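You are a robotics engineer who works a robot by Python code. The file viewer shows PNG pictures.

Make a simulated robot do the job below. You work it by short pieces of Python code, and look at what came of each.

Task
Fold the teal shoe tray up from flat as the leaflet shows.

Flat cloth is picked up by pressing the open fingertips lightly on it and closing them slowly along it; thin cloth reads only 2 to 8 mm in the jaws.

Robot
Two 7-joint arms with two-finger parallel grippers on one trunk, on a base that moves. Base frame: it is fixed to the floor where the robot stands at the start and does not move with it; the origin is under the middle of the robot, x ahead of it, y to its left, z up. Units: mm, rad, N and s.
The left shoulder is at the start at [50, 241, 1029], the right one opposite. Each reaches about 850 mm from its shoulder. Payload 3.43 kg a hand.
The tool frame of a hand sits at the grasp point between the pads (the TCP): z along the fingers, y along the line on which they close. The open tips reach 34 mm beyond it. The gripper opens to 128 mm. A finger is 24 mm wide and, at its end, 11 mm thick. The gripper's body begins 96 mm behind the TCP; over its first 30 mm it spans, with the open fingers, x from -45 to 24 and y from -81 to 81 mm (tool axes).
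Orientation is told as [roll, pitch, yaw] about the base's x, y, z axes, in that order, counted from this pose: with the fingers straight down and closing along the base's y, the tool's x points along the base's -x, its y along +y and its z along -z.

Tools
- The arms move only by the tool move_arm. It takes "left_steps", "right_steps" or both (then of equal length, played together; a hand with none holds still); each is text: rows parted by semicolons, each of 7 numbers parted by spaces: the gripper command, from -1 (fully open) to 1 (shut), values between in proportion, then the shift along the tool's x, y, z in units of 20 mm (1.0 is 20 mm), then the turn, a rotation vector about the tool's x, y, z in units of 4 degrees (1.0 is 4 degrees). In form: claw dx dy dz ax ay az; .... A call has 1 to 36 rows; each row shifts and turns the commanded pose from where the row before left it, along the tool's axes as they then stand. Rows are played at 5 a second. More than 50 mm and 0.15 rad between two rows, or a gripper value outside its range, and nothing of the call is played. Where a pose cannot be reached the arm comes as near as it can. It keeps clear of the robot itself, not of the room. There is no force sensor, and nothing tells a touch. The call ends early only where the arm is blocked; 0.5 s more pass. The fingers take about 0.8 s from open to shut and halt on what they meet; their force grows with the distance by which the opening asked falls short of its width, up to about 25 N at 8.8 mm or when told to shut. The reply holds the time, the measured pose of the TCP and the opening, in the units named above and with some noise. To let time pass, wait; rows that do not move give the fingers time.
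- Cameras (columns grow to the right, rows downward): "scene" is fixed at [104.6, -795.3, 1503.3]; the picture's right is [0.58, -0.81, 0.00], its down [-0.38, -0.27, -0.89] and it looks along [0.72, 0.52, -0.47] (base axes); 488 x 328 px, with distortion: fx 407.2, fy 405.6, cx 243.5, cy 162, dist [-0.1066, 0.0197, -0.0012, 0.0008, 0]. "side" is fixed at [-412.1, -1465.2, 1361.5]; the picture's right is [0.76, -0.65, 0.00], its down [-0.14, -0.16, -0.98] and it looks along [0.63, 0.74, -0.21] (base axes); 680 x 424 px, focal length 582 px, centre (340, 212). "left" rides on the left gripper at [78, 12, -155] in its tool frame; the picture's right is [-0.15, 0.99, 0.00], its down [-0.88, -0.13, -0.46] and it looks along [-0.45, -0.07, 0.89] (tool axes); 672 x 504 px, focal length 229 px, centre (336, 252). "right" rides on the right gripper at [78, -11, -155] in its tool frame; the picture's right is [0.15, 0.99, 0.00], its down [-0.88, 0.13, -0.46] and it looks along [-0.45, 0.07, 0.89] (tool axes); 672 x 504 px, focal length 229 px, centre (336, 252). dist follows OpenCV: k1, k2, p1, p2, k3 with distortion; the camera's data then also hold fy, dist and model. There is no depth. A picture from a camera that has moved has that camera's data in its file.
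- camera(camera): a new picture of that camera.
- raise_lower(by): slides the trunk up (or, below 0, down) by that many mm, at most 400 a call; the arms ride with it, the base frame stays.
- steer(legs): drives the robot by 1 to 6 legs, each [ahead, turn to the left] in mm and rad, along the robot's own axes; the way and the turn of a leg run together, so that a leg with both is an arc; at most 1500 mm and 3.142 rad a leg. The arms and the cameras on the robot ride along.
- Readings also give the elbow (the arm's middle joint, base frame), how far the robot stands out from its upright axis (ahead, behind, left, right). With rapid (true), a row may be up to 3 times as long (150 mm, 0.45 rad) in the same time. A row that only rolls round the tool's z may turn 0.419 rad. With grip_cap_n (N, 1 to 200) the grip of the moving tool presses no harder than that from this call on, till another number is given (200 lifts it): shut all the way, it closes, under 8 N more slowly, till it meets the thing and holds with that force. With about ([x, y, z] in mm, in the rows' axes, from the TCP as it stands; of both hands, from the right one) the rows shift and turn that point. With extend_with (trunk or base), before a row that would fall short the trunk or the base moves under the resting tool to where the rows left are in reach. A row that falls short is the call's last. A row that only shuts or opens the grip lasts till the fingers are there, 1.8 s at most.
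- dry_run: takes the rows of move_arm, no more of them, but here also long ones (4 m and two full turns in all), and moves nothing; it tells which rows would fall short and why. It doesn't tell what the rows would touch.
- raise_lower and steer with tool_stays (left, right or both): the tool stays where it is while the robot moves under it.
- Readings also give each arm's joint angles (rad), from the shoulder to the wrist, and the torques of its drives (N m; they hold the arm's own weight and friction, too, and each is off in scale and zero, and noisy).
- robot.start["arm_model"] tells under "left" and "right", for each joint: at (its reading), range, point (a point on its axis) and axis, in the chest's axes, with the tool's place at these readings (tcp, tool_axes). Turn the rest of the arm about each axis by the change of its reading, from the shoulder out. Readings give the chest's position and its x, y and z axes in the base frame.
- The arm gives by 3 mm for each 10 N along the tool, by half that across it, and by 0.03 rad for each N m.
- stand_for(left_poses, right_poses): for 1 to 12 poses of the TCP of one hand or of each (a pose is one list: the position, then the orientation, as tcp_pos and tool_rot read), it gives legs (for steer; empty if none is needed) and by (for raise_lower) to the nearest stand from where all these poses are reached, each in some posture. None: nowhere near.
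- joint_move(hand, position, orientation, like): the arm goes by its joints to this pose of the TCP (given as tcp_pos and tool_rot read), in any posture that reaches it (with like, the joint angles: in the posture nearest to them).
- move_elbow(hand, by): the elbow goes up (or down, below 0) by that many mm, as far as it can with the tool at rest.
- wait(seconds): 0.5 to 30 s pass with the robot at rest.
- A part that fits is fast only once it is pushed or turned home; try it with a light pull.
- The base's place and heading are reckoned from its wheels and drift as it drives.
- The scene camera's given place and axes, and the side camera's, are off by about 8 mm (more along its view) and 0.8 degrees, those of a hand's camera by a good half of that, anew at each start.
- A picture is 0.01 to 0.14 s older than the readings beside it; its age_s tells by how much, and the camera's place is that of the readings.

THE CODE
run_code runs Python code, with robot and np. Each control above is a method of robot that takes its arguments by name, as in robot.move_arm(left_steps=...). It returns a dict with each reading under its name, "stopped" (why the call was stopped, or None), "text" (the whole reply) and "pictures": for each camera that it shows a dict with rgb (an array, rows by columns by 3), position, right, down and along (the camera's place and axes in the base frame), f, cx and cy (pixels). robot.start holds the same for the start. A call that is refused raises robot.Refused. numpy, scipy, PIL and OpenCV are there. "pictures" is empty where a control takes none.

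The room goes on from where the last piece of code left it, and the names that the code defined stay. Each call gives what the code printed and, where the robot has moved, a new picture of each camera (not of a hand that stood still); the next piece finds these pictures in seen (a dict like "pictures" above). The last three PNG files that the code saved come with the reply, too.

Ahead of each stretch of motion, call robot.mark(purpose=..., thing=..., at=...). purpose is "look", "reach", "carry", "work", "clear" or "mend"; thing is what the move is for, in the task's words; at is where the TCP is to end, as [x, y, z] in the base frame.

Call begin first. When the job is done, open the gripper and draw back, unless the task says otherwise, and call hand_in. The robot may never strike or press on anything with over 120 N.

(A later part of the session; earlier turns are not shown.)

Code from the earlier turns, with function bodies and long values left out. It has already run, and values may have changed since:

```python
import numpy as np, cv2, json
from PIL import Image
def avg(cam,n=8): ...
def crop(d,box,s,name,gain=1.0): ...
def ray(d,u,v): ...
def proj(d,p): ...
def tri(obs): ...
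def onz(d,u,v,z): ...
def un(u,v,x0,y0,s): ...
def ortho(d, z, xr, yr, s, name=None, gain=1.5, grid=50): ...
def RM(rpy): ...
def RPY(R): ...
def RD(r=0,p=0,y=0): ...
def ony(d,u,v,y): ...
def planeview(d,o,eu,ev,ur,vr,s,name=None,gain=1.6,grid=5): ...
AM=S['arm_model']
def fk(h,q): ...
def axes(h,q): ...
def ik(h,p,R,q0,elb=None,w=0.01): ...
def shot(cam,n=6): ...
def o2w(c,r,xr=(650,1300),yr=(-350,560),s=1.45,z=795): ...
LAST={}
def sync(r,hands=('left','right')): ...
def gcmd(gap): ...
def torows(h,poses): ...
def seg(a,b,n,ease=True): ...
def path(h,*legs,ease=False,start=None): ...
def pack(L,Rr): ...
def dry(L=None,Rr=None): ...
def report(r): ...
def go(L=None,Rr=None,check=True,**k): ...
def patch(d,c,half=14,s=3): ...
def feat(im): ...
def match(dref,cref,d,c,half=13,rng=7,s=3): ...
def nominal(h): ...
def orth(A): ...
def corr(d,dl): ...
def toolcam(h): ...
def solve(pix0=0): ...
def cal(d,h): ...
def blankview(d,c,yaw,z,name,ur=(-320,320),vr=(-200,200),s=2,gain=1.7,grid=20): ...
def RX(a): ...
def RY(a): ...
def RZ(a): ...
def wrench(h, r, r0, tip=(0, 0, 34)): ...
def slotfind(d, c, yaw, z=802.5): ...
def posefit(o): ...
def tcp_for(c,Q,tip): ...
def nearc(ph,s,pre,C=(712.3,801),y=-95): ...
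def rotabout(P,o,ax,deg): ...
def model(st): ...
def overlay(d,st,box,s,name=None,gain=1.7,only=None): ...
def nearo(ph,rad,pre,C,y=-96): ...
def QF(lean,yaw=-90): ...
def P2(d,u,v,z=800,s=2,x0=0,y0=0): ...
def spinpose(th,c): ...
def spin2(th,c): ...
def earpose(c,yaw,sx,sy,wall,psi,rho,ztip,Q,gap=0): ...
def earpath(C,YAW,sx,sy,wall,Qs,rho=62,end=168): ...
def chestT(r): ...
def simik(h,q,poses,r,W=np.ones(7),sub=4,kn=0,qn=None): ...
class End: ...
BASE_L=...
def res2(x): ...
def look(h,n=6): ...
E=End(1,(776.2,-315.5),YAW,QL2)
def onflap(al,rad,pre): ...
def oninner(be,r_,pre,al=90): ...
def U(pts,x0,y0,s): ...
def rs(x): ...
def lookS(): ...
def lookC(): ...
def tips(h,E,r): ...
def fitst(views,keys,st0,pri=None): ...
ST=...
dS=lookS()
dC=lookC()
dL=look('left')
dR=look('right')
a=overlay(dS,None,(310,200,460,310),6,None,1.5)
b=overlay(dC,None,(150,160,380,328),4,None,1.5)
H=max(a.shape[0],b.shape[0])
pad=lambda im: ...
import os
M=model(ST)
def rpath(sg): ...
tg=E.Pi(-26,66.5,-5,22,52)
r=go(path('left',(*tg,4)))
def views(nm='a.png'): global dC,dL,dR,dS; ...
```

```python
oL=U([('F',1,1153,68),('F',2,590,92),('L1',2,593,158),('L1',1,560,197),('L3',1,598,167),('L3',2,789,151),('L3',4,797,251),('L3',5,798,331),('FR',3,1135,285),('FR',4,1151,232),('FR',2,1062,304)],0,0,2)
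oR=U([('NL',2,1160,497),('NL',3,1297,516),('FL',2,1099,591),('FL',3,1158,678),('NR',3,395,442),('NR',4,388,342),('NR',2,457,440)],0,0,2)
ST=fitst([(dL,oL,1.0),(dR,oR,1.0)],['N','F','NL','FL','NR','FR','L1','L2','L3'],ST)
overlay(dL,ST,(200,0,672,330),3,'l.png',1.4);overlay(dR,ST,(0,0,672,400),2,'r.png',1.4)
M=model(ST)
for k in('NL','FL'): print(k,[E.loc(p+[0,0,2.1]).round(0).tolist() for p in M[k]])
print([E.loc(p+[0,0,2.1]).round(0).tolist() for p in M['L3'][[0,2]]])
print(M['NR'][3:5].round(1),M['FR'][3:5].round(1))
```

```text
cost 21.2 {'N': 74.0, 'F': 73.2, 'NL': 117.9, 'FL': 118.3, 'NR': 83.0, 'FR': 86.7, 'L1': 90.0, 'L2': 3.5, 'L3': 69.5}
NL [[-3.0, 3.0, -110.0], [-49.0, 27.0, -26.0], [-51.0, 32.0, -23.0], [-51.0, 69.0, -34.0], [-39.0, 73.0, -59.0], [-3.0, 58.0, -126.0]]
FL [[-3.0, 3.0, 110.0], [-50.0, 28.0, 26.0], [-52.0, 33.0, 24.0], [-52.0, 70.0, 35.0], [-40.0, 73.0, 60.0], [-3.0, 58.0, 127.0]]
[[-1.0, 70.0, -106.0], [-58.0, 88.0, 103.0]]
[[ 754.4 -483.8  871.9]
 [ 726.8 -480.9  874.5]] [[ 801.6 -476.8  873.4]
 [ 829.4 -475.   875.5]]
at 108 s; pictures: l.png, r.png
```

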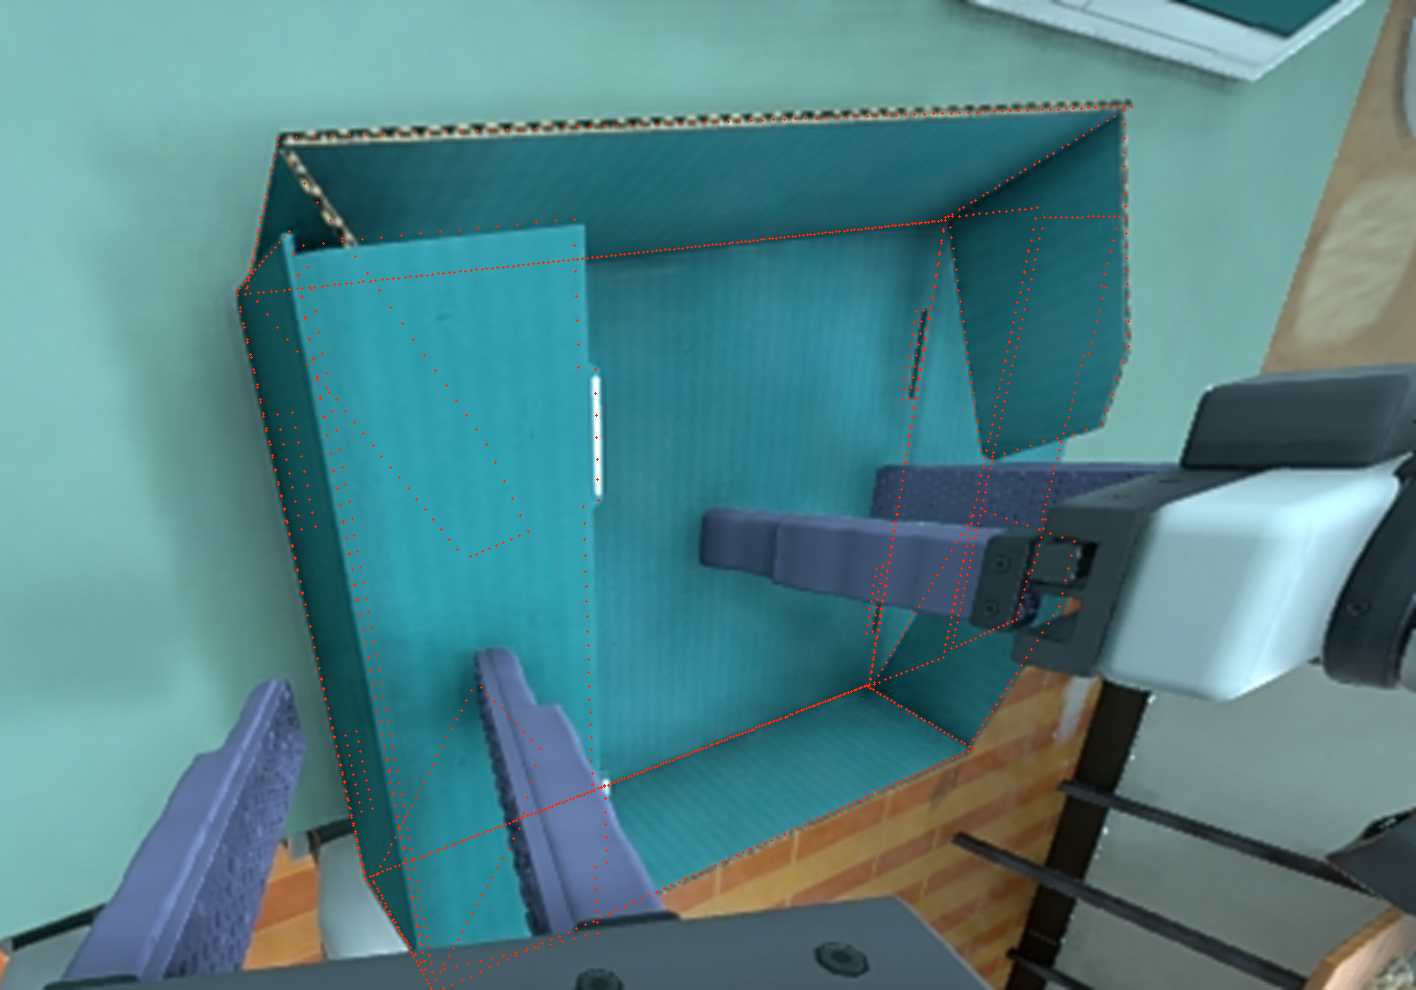

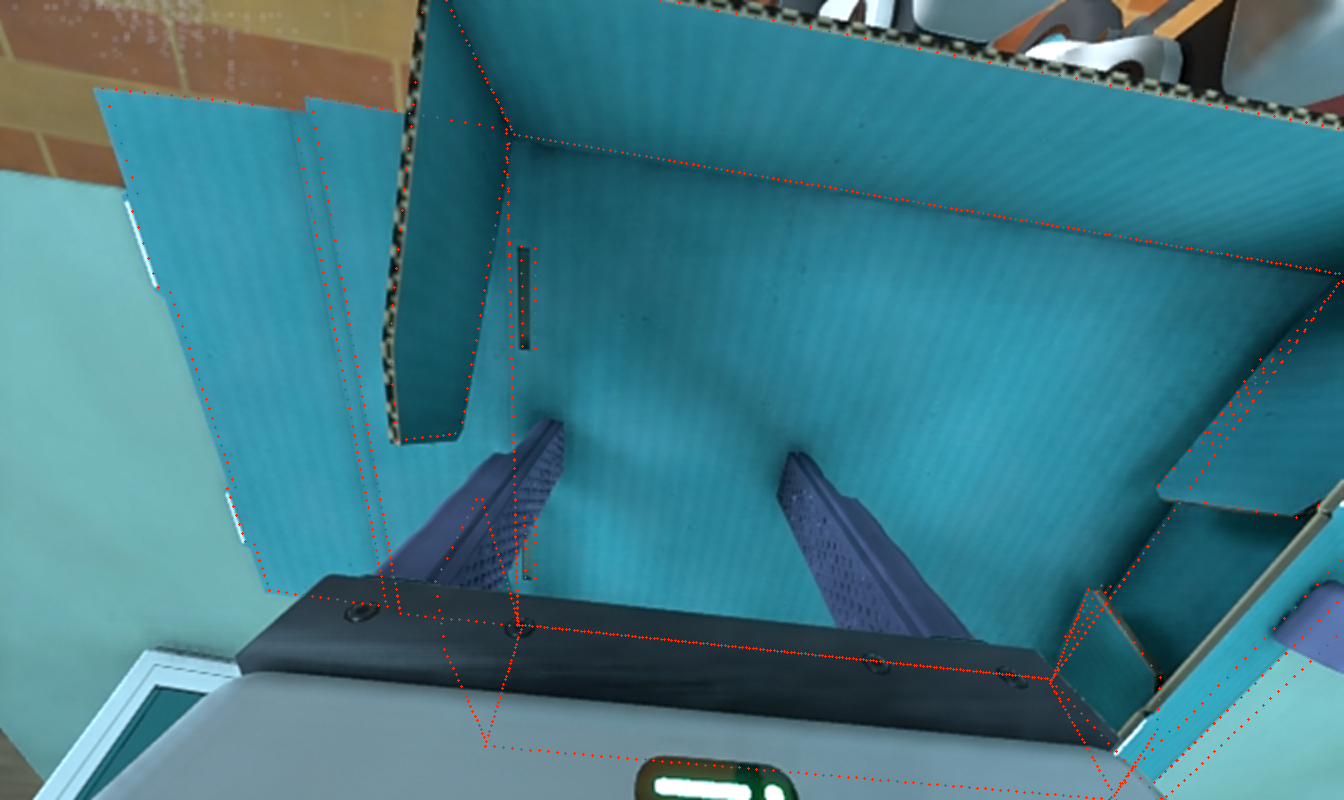

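```python
ps=[]
for i in range(1,13):
    t=i/12
    yaw=-87*min(1,i/11)
    z=np.interp(i,[0,1,2,3,4,5,6,7,9,10,11,12],[823,836,856,878,900,918,928,933,933,930,925,918])
    y=np.interp(i,[0,2,5,6,7,8,9,10,11,12],[-402.5,-400,-400,-406,-420,-439,-457,-470,-477,-478.3])
    ps.append([np.array([774+3.7*t,y,z]),RD(0,0,yaw),100 if i<5 else 92])
for z,g in[(910,84),(904,75),(898,66),(892,58),(886,54),(881,54)]:
    ps.append([np.array([777.7,-478.3,z]),RD(0,0,-87),g])
robot.mark(purpose='work',thing='right ears of the teal shoe tray (hold the long walls upright)',at=[778,-478,890])
r=go(None,ps)
tips('left',E,r);print(wrench('left',r,BASE_L,(0,26,34)).round(1))
views()
```

```text
t 112.6 stopped None chest [415.9, -90.7, 1188.3]
left [ 770.  -147.6  893.2] rpy [  22.7    0.6 -179.3] meas-cmd [-1.3  0.9  4.2] [-0.7 -0.6  0.2] gap 53.0 elbow [734.2, 237.6, 1054.0]
   q [1.079, 0.361, -1.333, 1.976, -1.974, 1.391, 1.536] tau [9.99, -0.71, 3.65, 2.34, 0.35, 0.63, 0.0]
right [ 777.9 -476.9  896.5] rpy [  0.5  -0.2 -86.9] meas-cmd [ 0.2  1.4 15.5] [-0.2 -0.5  0.1] gap 45.3 elbow [534.5, -638.8, 1196.1]
   q [1.847, 1.403, -2.07, 2.058, -1.641, 1.346, -0.986] tau [-0.72, -3.48, -1.83, -2.18, -0.61, -2.11, 0.04]
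Pi [-27.1  70.4  -4.3] O [21.7 49.9 -4.2]
[ 1.6 -3.8 -0.5]
at 114 s; pictures: scene, right, side, a.png, l.png, r.png
```

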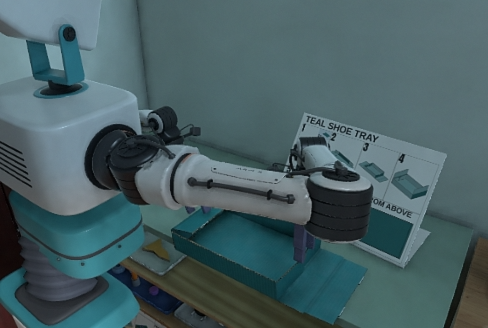

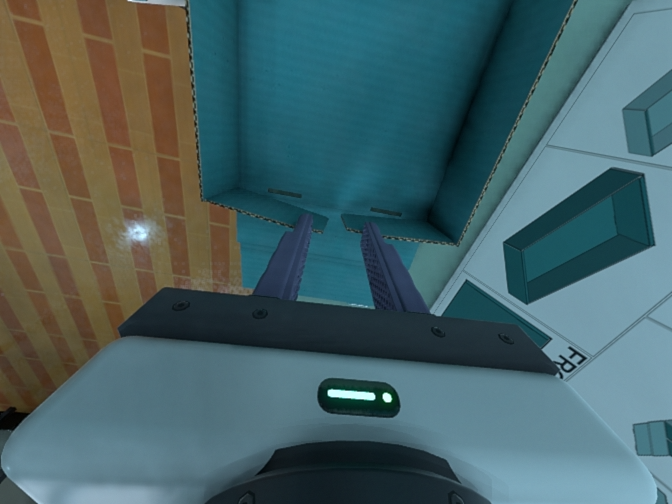

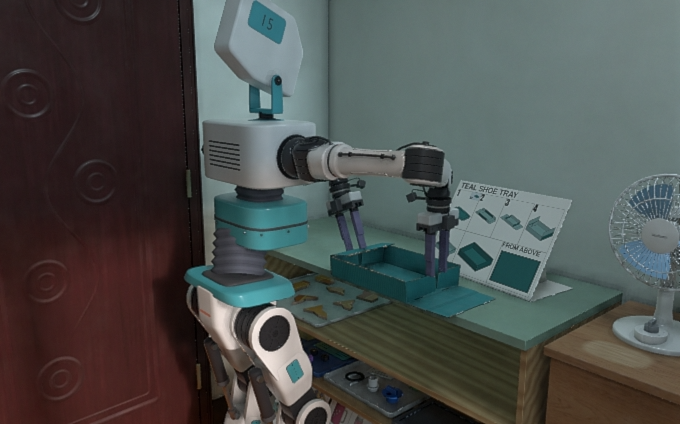

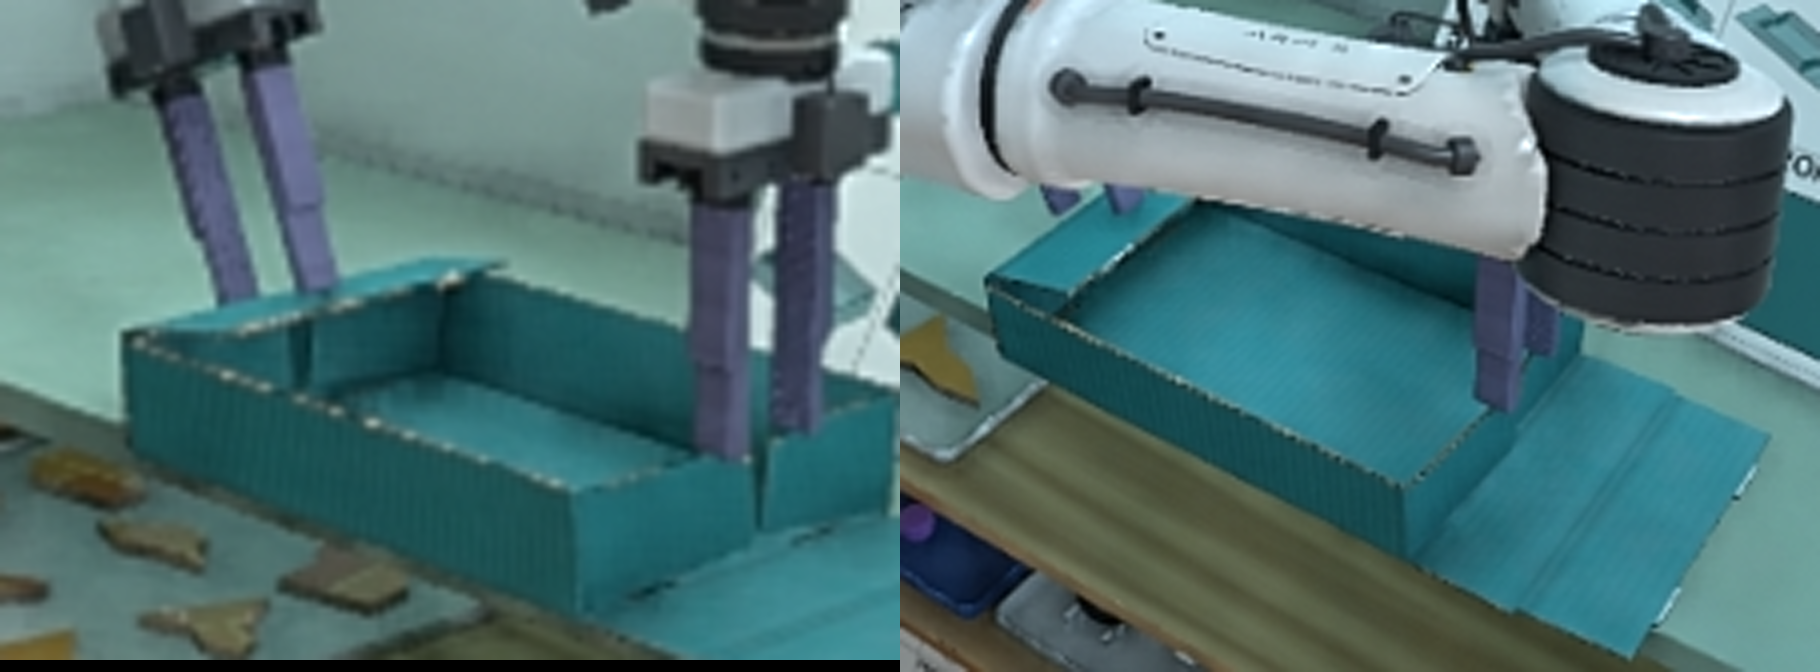

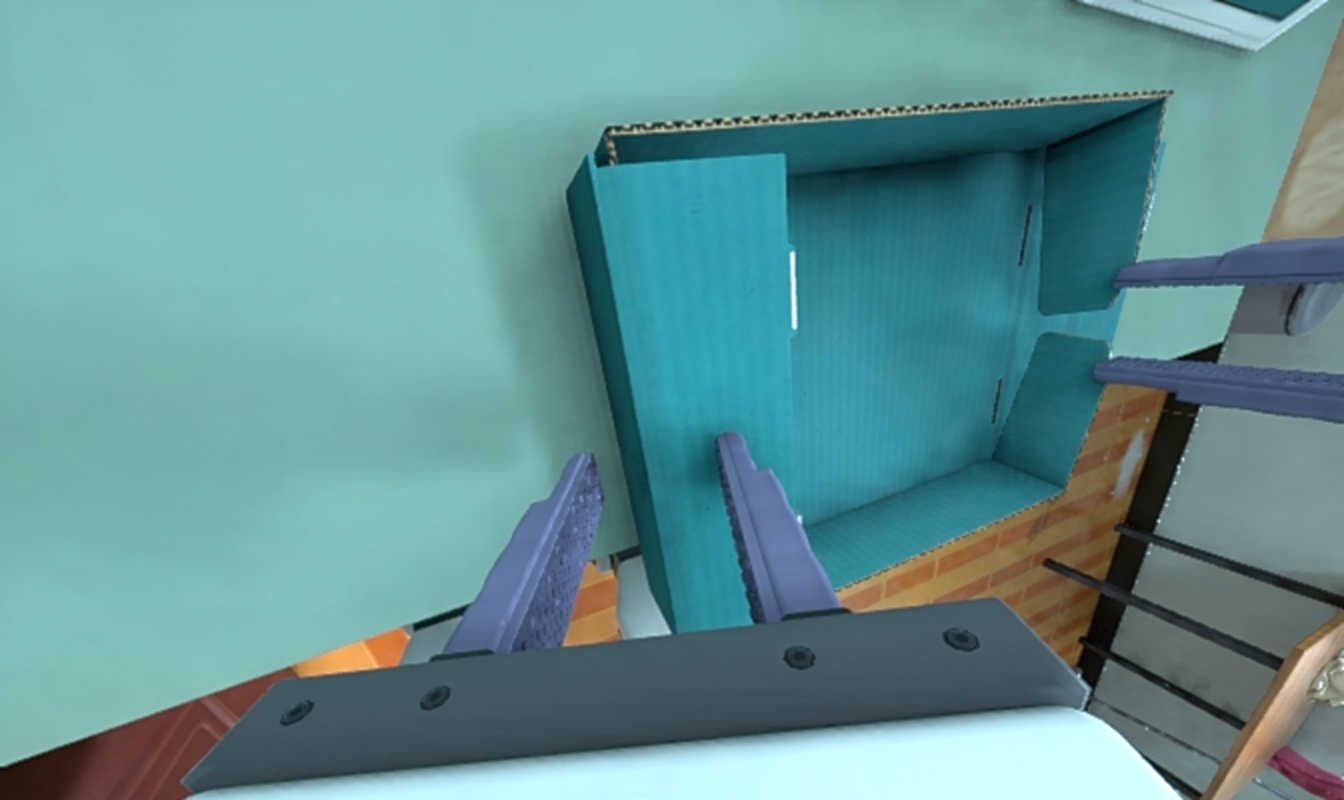

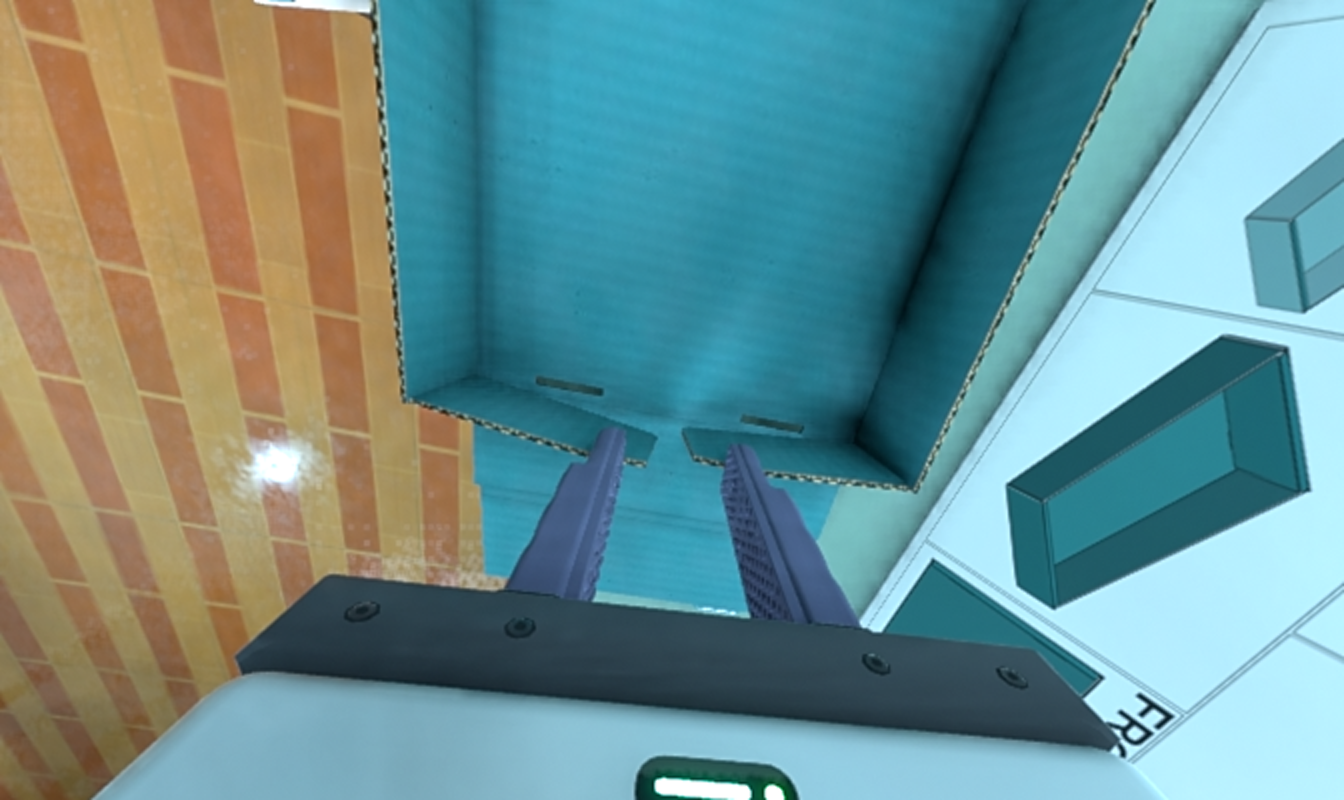

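```python
oL=U([('F',1,1170,92),('F',2,607,130),('L1',2,592,155),('L1',1,567,192),('L3',1,598,167),('L3',2,784,154),('L3',4,792,252),('L3',5,794,328),('FR',2,1042,314),('NR',2,1046,333),('N',1,1064,492),('floor',0,994,462),('floor',1,1046,148)],0,0,2)
oR=U([('N',1,404,400),('F',1,917,488),('floor',0,478,374),('floor',1,860,425)],0,0,2)
oS=U([('NL',2,293,385),('FL',2,310,380),('N',2,124,336),('N',1,578,492)],310,200,6)
oC=U([('L3',11,1066,290),('L3',0,1000,272),('N',2,988,284)],150,160,4)
oC=U([('L3',11,1066-900,290),('L3',0,1000-900,272),('N',2,988-900,284),('N',1,1405-900,485)],150,160,4)
ST=fitst([(dL,oL,1.0),(dR,oR,1.0),(dS,oS,.6),(dC,oC,.6)],['x','y','yaw','N','F','NL','FL','NR','FR','L1','L2','L3'],dict(ST,N=88,F=88,NL=92,FL=92,L2=20,L3=70))
overlay(dL,ST,(250,0,620,330),3,'l.png',1.4)
a=overlay(dS,ST,(320,230,400,290),10,None,1.6);b=overlay(dC,ST,(165,195,245,255),10,None,1.6)
Image.fromarray(np.hstack([a,b])).save('a.png')
a=overlay(dS,None,(320,230,400,290),10,None,1.8);b=overlay(dC,None,(165,195,245,255),10,None,1.8)
Image.fromarray(np.hstack([a,b])).save('b.png')
M=model(ST)
for k in('NL','FL'): print(k,[E.loc(p+[0,0,2.1]).round(0).tolist() for p in M[k]])
print([E.loc(p+[0,0,2.1]).round(0).tolist() for p in M['L3'][[0,2]]])
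rr=robot.camera(camera='left');print({k:np.round(rr[k],2).tolist() for k in rr if k.startswith('right_') or k.startswith('left_')})
```

```text
cost 41.5 {'x': 775.0, 'y': -315.9, 'yaw': 0.6, 'N': 85.2, 'F': 83.0, 'NL': 96.2, 'FL': 94.9, 'NR': 79.4, 'FR': 88.6, 'L1': 87.1, 'L2': 24.7, 'L3': 58.7}
NL [[-3.0, 3.0, -111.0], [-14.0, 11.0, -13.0], [-14.0, 16.0, -9.0], [-14.0, 54.0, -12.0], [-11.0, 62.0, -39.0], [-3.0, 60.0, -116.0]]
FL [[-3.0, 3.0, 108.0], [-11.0, 15.0, 10.0], [-12.0, 20.0, 7.0], [-12.0, 58.0, 11.0], [-9.0, 65.0, 38.0], [-3.0, 60.0, 115.0]]
[[0.0, 69.0, -108.0], [-59.0, 79.0, 102.0]]
{}
at 116 s; pictures: l.png, a.png, b.png
```

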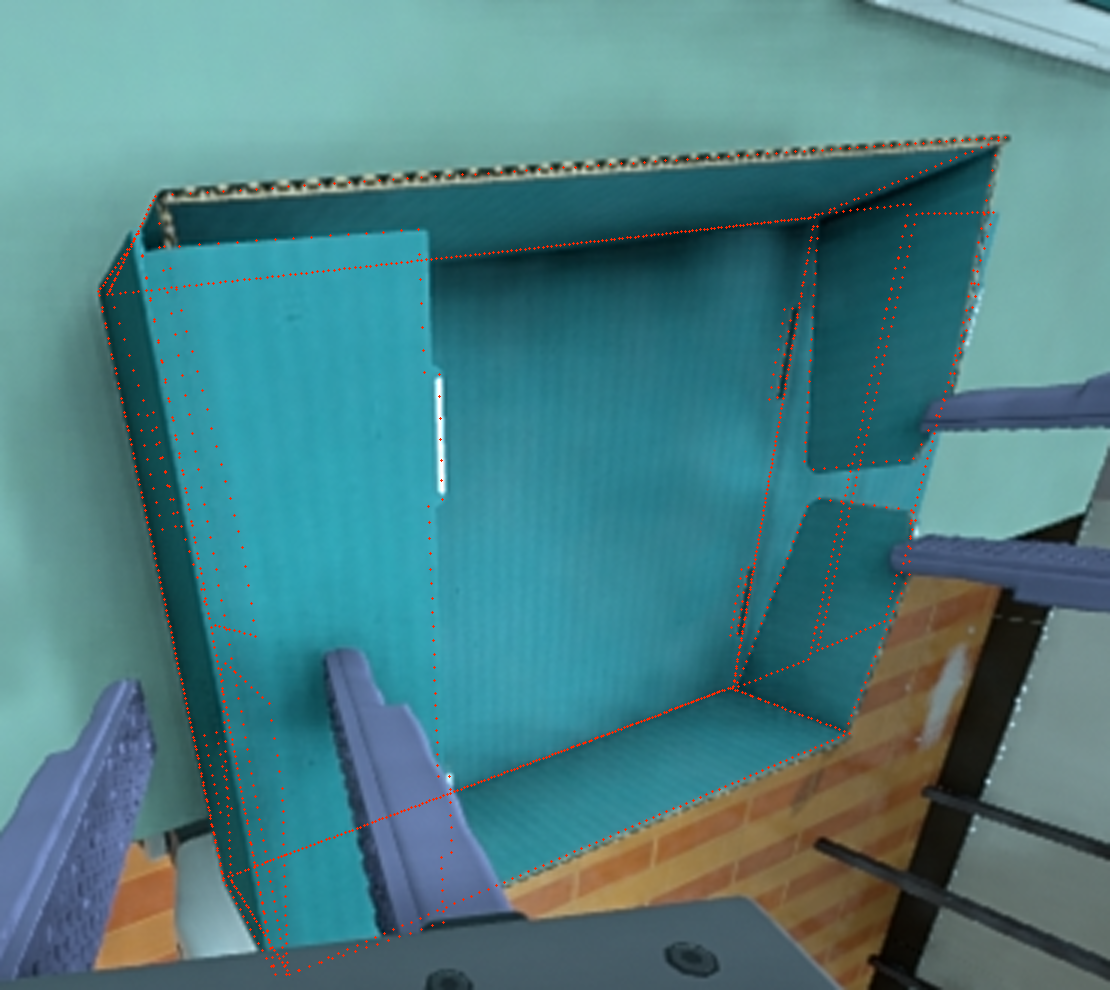

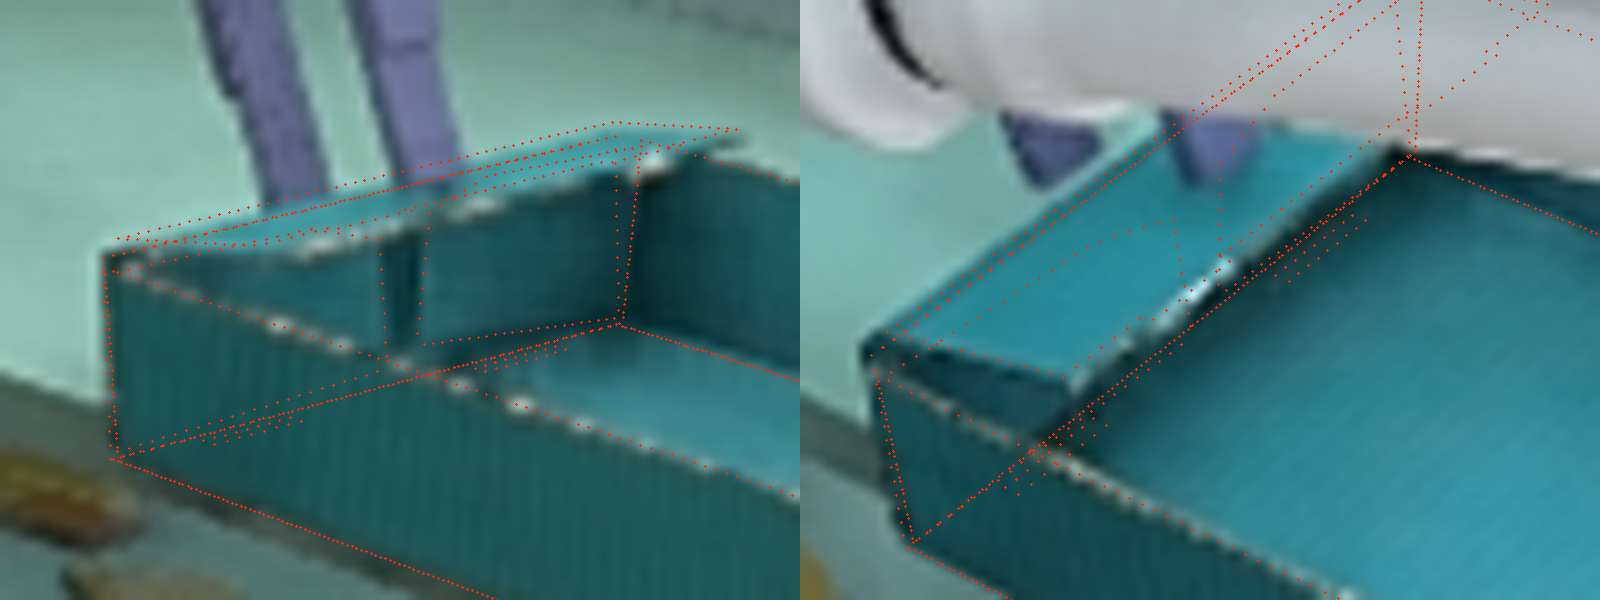

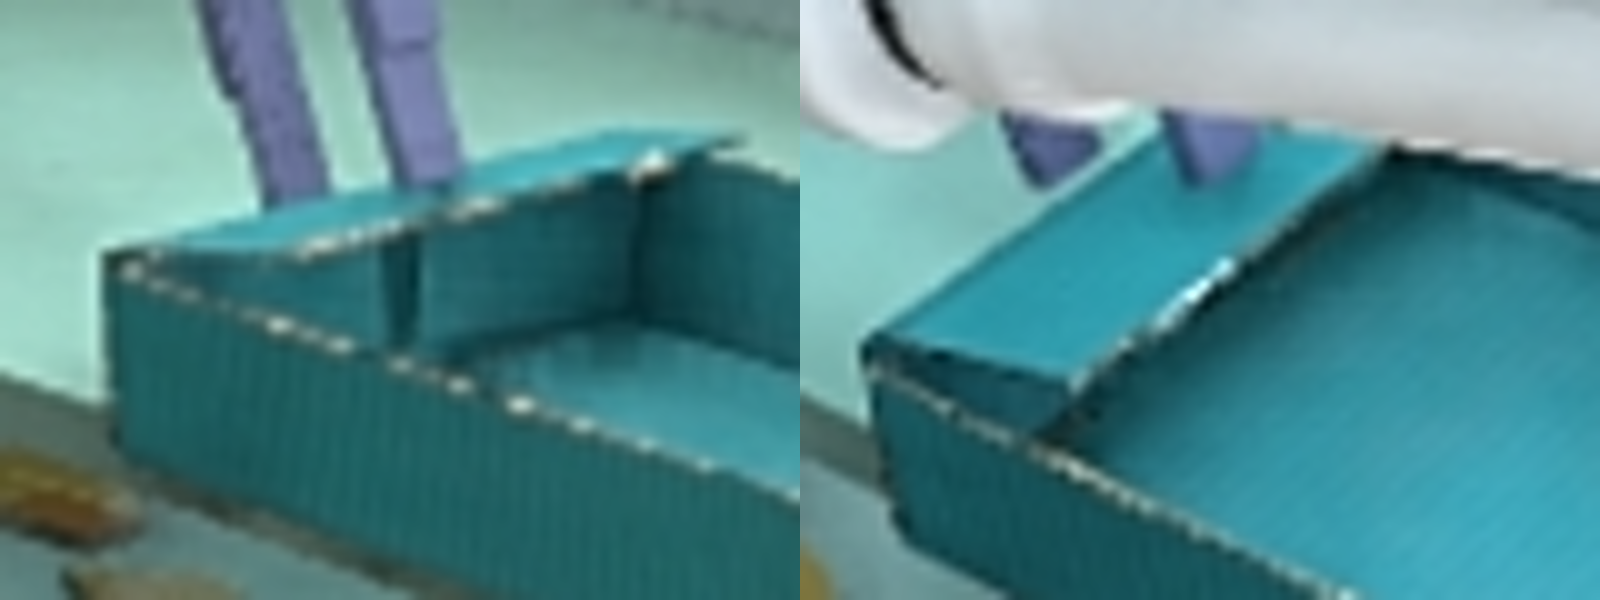

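```python
L=[E.Pi(u,z,-5,lam,g) for u,z,lam,g in[(-26.5,65.5,22,46),(-27.5,63,21,42),(-28,59,20,37),(-27.5,55,18,33.5),(-26,50.5,15,30)]]
Rr=[[np.array([777.2,-478.0,z]),RD(0,0,-87),g] for z,g in[(880,44),(878,37),(877,37),(877,37),(877,37)]]
robot.mark(purpose='work',thing='left inner wall of the teal shoe tray',at=L[-1][0].round(0).tolist())
r=go(L,Rr)
tips('left',E,r);print(wrench('left',r,BASE_L,(0,15,34)).round(1))
views()
```

```text
t 117.0 stopped None chest [417.1, -90.9, 1189.6]
left [ 770.2 -160.2  886.7] rpy [  15.6    0.4 -179.3] meas-cmd [-1.2  1.9  6.5] [-0.6 -0.4  0.1] gap 31.1 elbow [750.0, 195.6, 1059.6]
   q [1.131, 0.232, -1.379, 1.876, -1.97, 1.499, 1.585] tau [8.73, -0.87, 2.55, 0.94, -0.08, -0.17, 0.07]
right [ 778.9 -476.8  888.9] rpy [  0.5  -0.1 -86.5] meas-cmd [ 1.7  1.2 11.9] [-0.  -0.5  0.5] gap 31.1 elbow [536.1, -635.4, 1197.8]
   q [1.827, 1.398, -2.079, 2.054, -1.655, 1.319, -0.986] tau [2.67, -2.96, 1.08, -1.66, -0.4, -1.15, 0.0]
Pi [-26.3  56.4  -4.3] O [ 3.7 48.1 -4.3]
[-0.4  1.3  5.2]
at 117 s; pictures: scene, right, left, side, a.png, l.png, r.png
```

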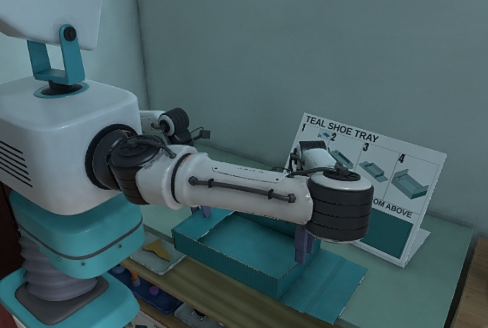

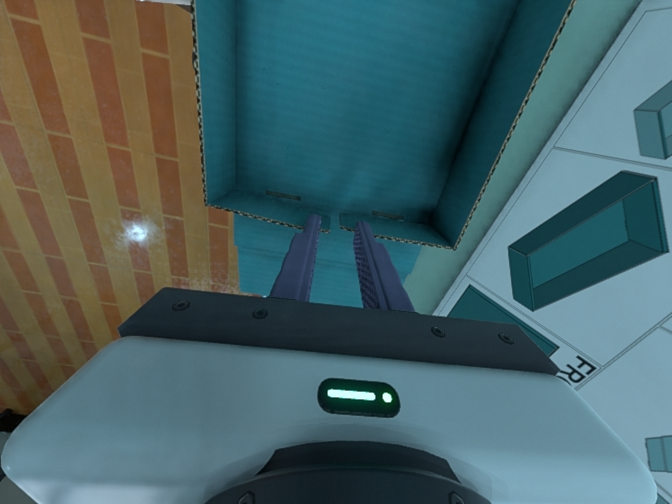

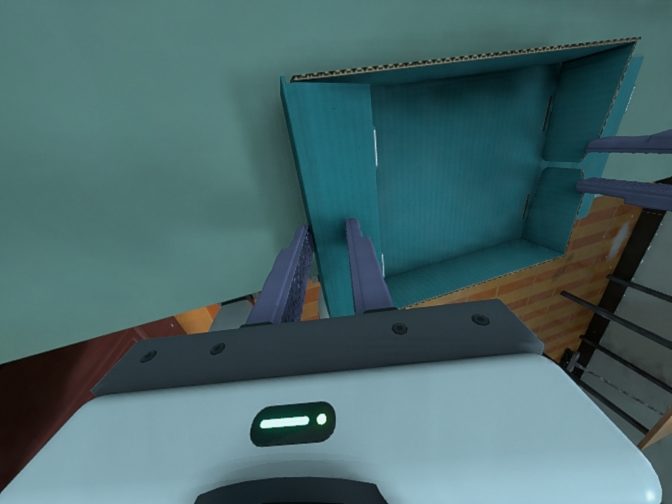

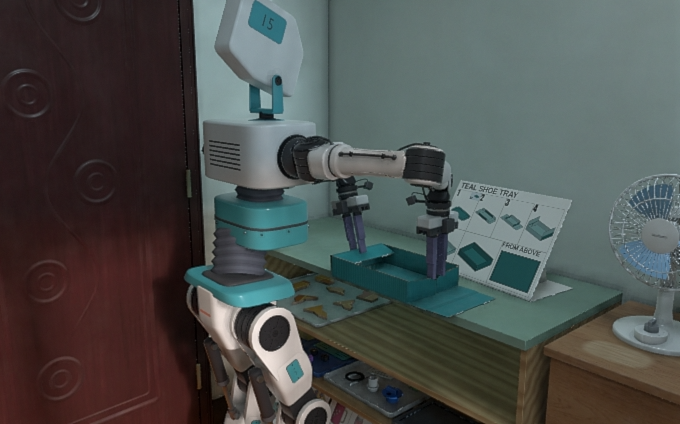

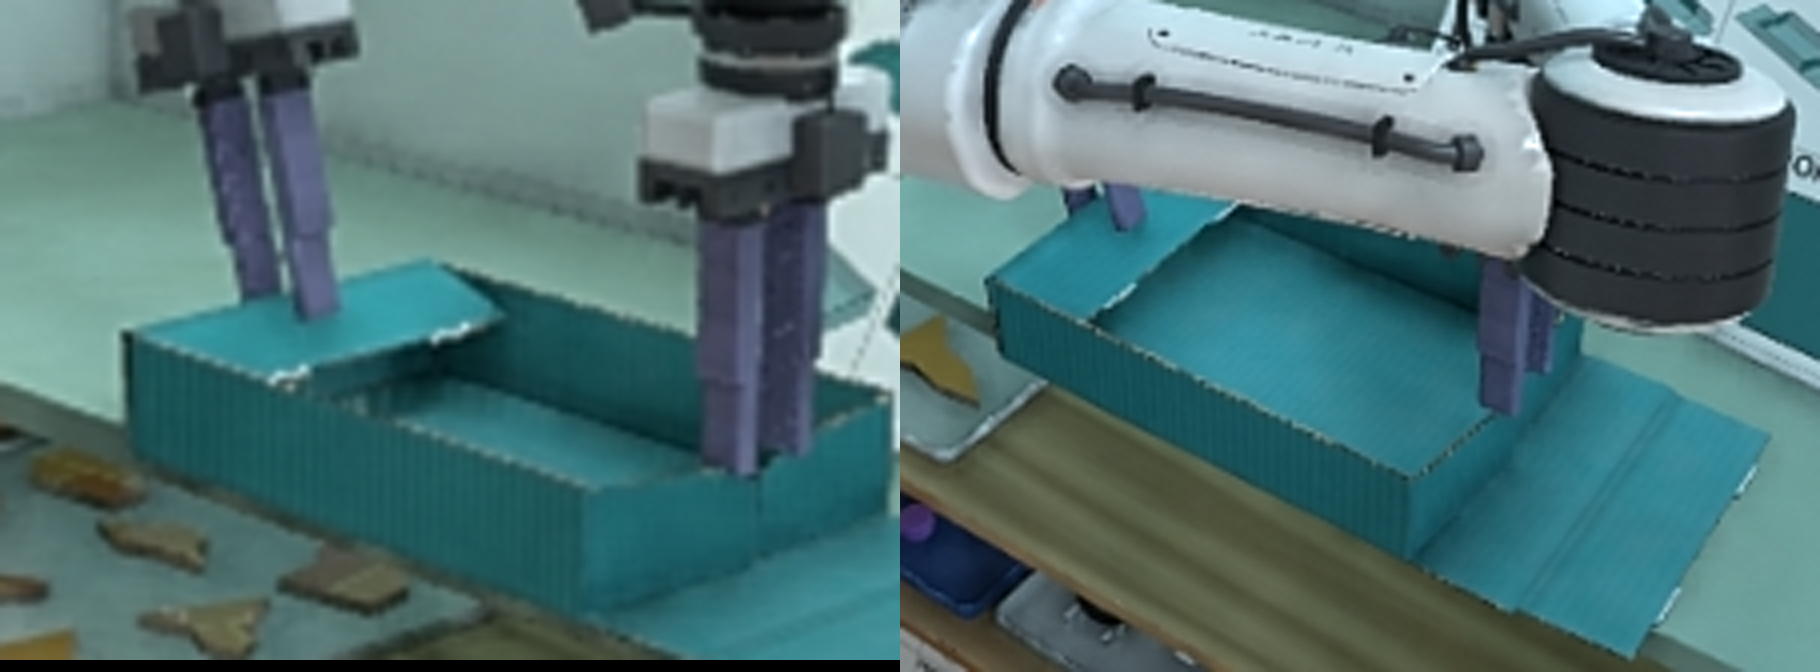

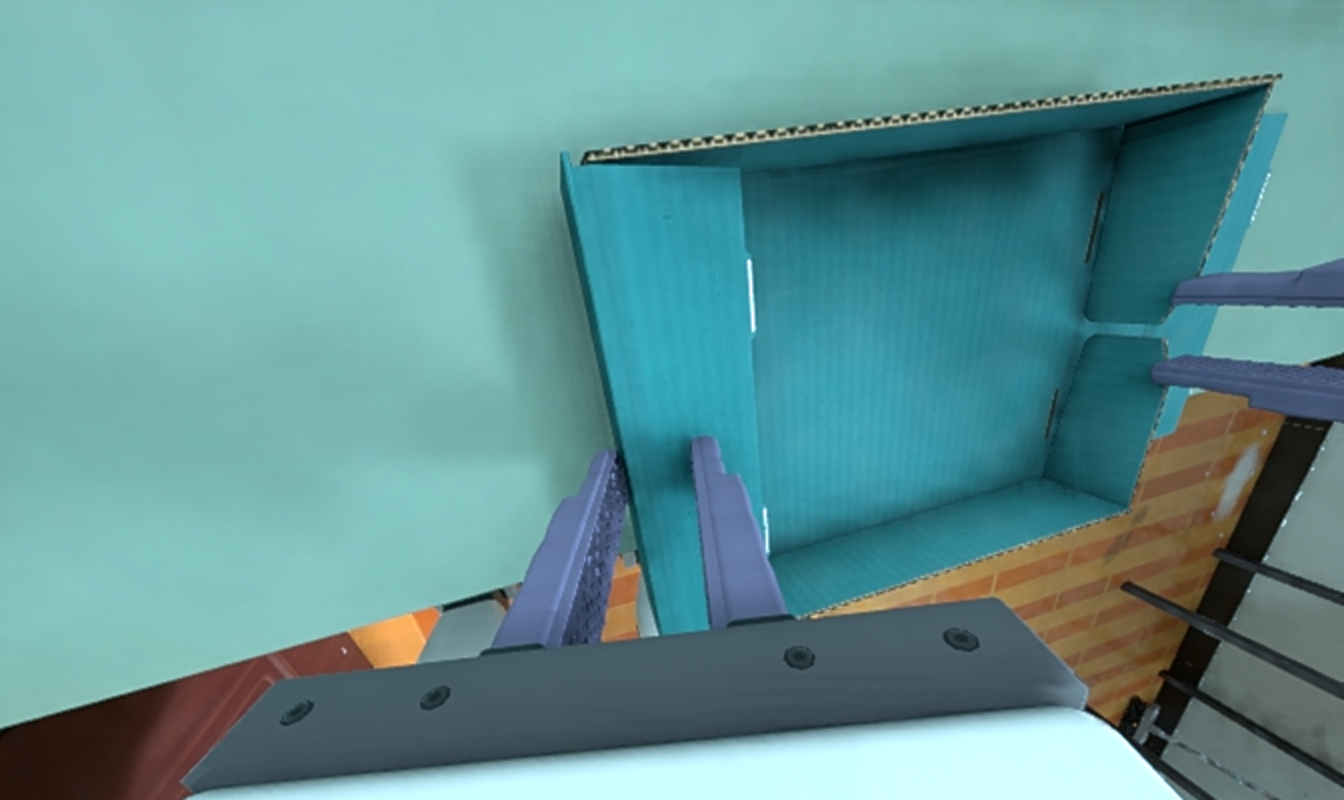

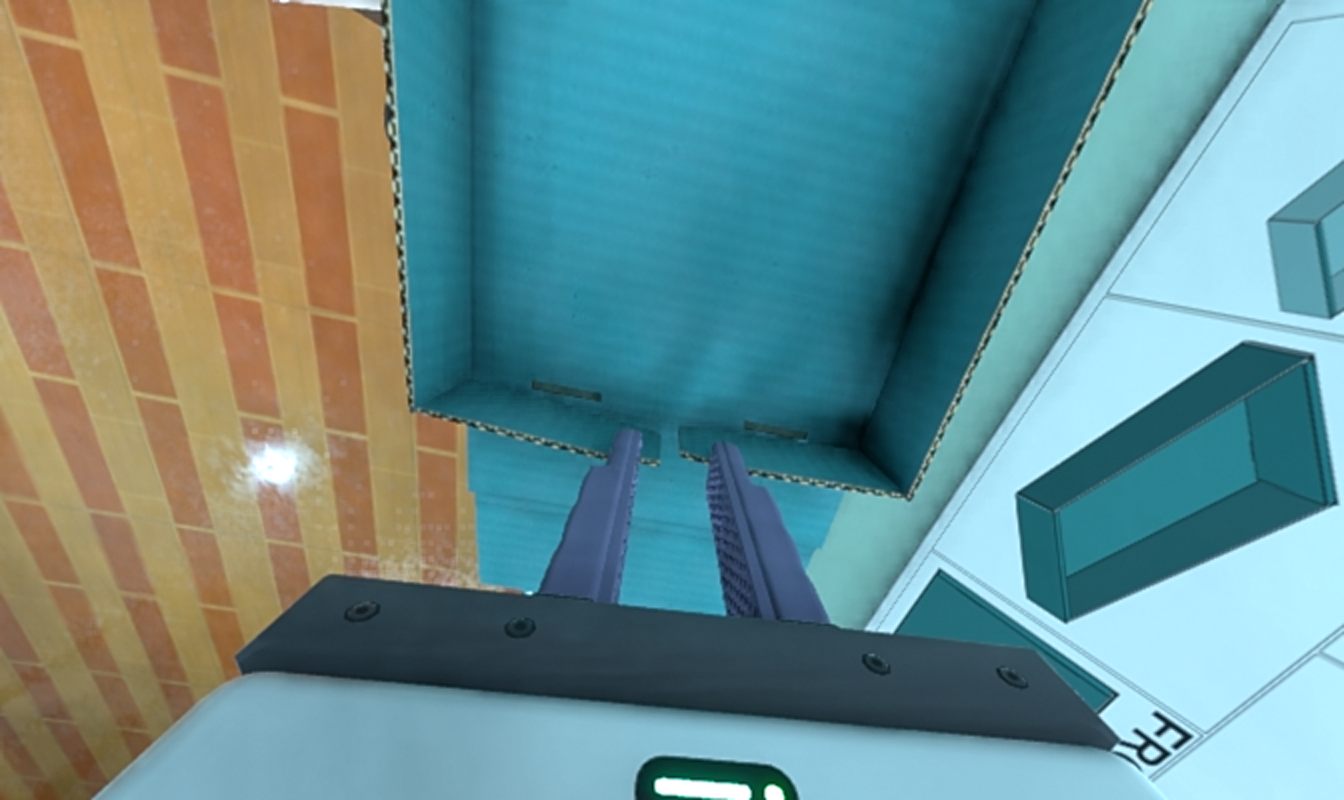

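```python
L=[E.Pi(u,z,-5,lam,g) for u,z,lam,g in[(-26.8,44,11,30),(-27.3,36,7,30),(-27.6,28,3,30),(-27.7,21,0,30),(-26,18.5,0,27),(-21.4,18,0,23),(-15.7,18,0,17.5),(-10.2,18,0,12.5)]]
def Ctr(E,u,z,x,g): Q=E.Q(0);return [E.W(u,z,x)-Q@np.array([0,0,34])-E.off,Q,g]
L+=[Ctr(E,-3.3,18,-5,6),Ctr(E,-3.3,18,-5,0),Ctr(E,-3.3,18,-5,0)]
robot.mark(purpose='work',thing='left inner wall of the teal shoe tray',at=L[-1][0].round(0).tolist())
r=go(L)
print(r['text'])
tips('left',E,r);print(wrench('left',r,BASE_L,(0,0,34)).round(1))
views()
```

```text
t 119.2 stopped None chest [419.6, -91.6, 1188.6]
left [ 770.2 -166.   857.8] rpy [   1.5    0.2 -179.6] meas-cmd [-1.2 -3.3  5.1] [-1.5 -0.2 -0.1] gap 19.8 elbow [759.4, 139.9, 1069.7]
   q [1.18, 0.045, -1.485, 1.665, -1.958, 1.642, 1.602] tau [8.66, 3.12, 0.78, 1.03, 0.56, 3.05, -0.01]
right [ 778.7 -477.9  887.6] rpy [  0.5  -0.1 -86.5] meas-cmd [ 1.5  0.1 10.6] [-0.  -0.5  0.5] gap 31.3 elbow [536.1, -635.4, 1197.8]
   q [1.829, 1.4, -2.079, 2.056, -1.656, 1.321, -0.984] tau [2.22, -2.24, 0.52, -1.3, -0.15, -1.21, 0.09]
time: 119.2
left_tcp_pos: [770.2, -166.0, 857.8]
left_tool_rot: [0.026, 0.003, -3.134]
left_finger_gap: 19.8
left_joint angles: [1.18, 0.045, -1.485, 1.665, -1.958, 1.642, 1.602]
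left_joint torques: [8.66, 3.12, 0.78, 1.03, 0.56, 3.05, -0.01]
left_elbow: [759.4, 139.9, 1069.7]
right_tcp_pos: [778.7, -477.9, 887.6]
right_tool_rot: [0.009, -0.001, -1.509]
right_finger_gap: 31.3
right_joint angles: [1.829, 1.4, -2.079, 2.056, -1.656, 1.321, -0.984]
right_joint torques: [2.22, -2.24, 0.52, -1.3, -0.15, -1.21, 0.09]
right_elbow: [536.1, -635.4, 1197.8]
left joints allow a turn about the tool's z of: [4.538, -1.571]
trunk travel left (down, up): [-360.0, 41.0]
robot x, y, heading: [423.2, -94.3, -0.01]
stands out: [451.0, 280.0, 298.0, 608.0]
chest position: [419.6, -91.6, 1188.6]
chest axes: [[0.9999, -0.0108, 0.0021], [0.0108, 0.9999, -0.0004], [-0.002, 0.0004, 1.0]]
Pi [-18.7  22.4  -4.5] O [ 1.1 21.9 -4.5]
[  2.1 -12.5  -0.3]
at 119 s; pictures: scene, left, side, a.png, l.png, r.png
```

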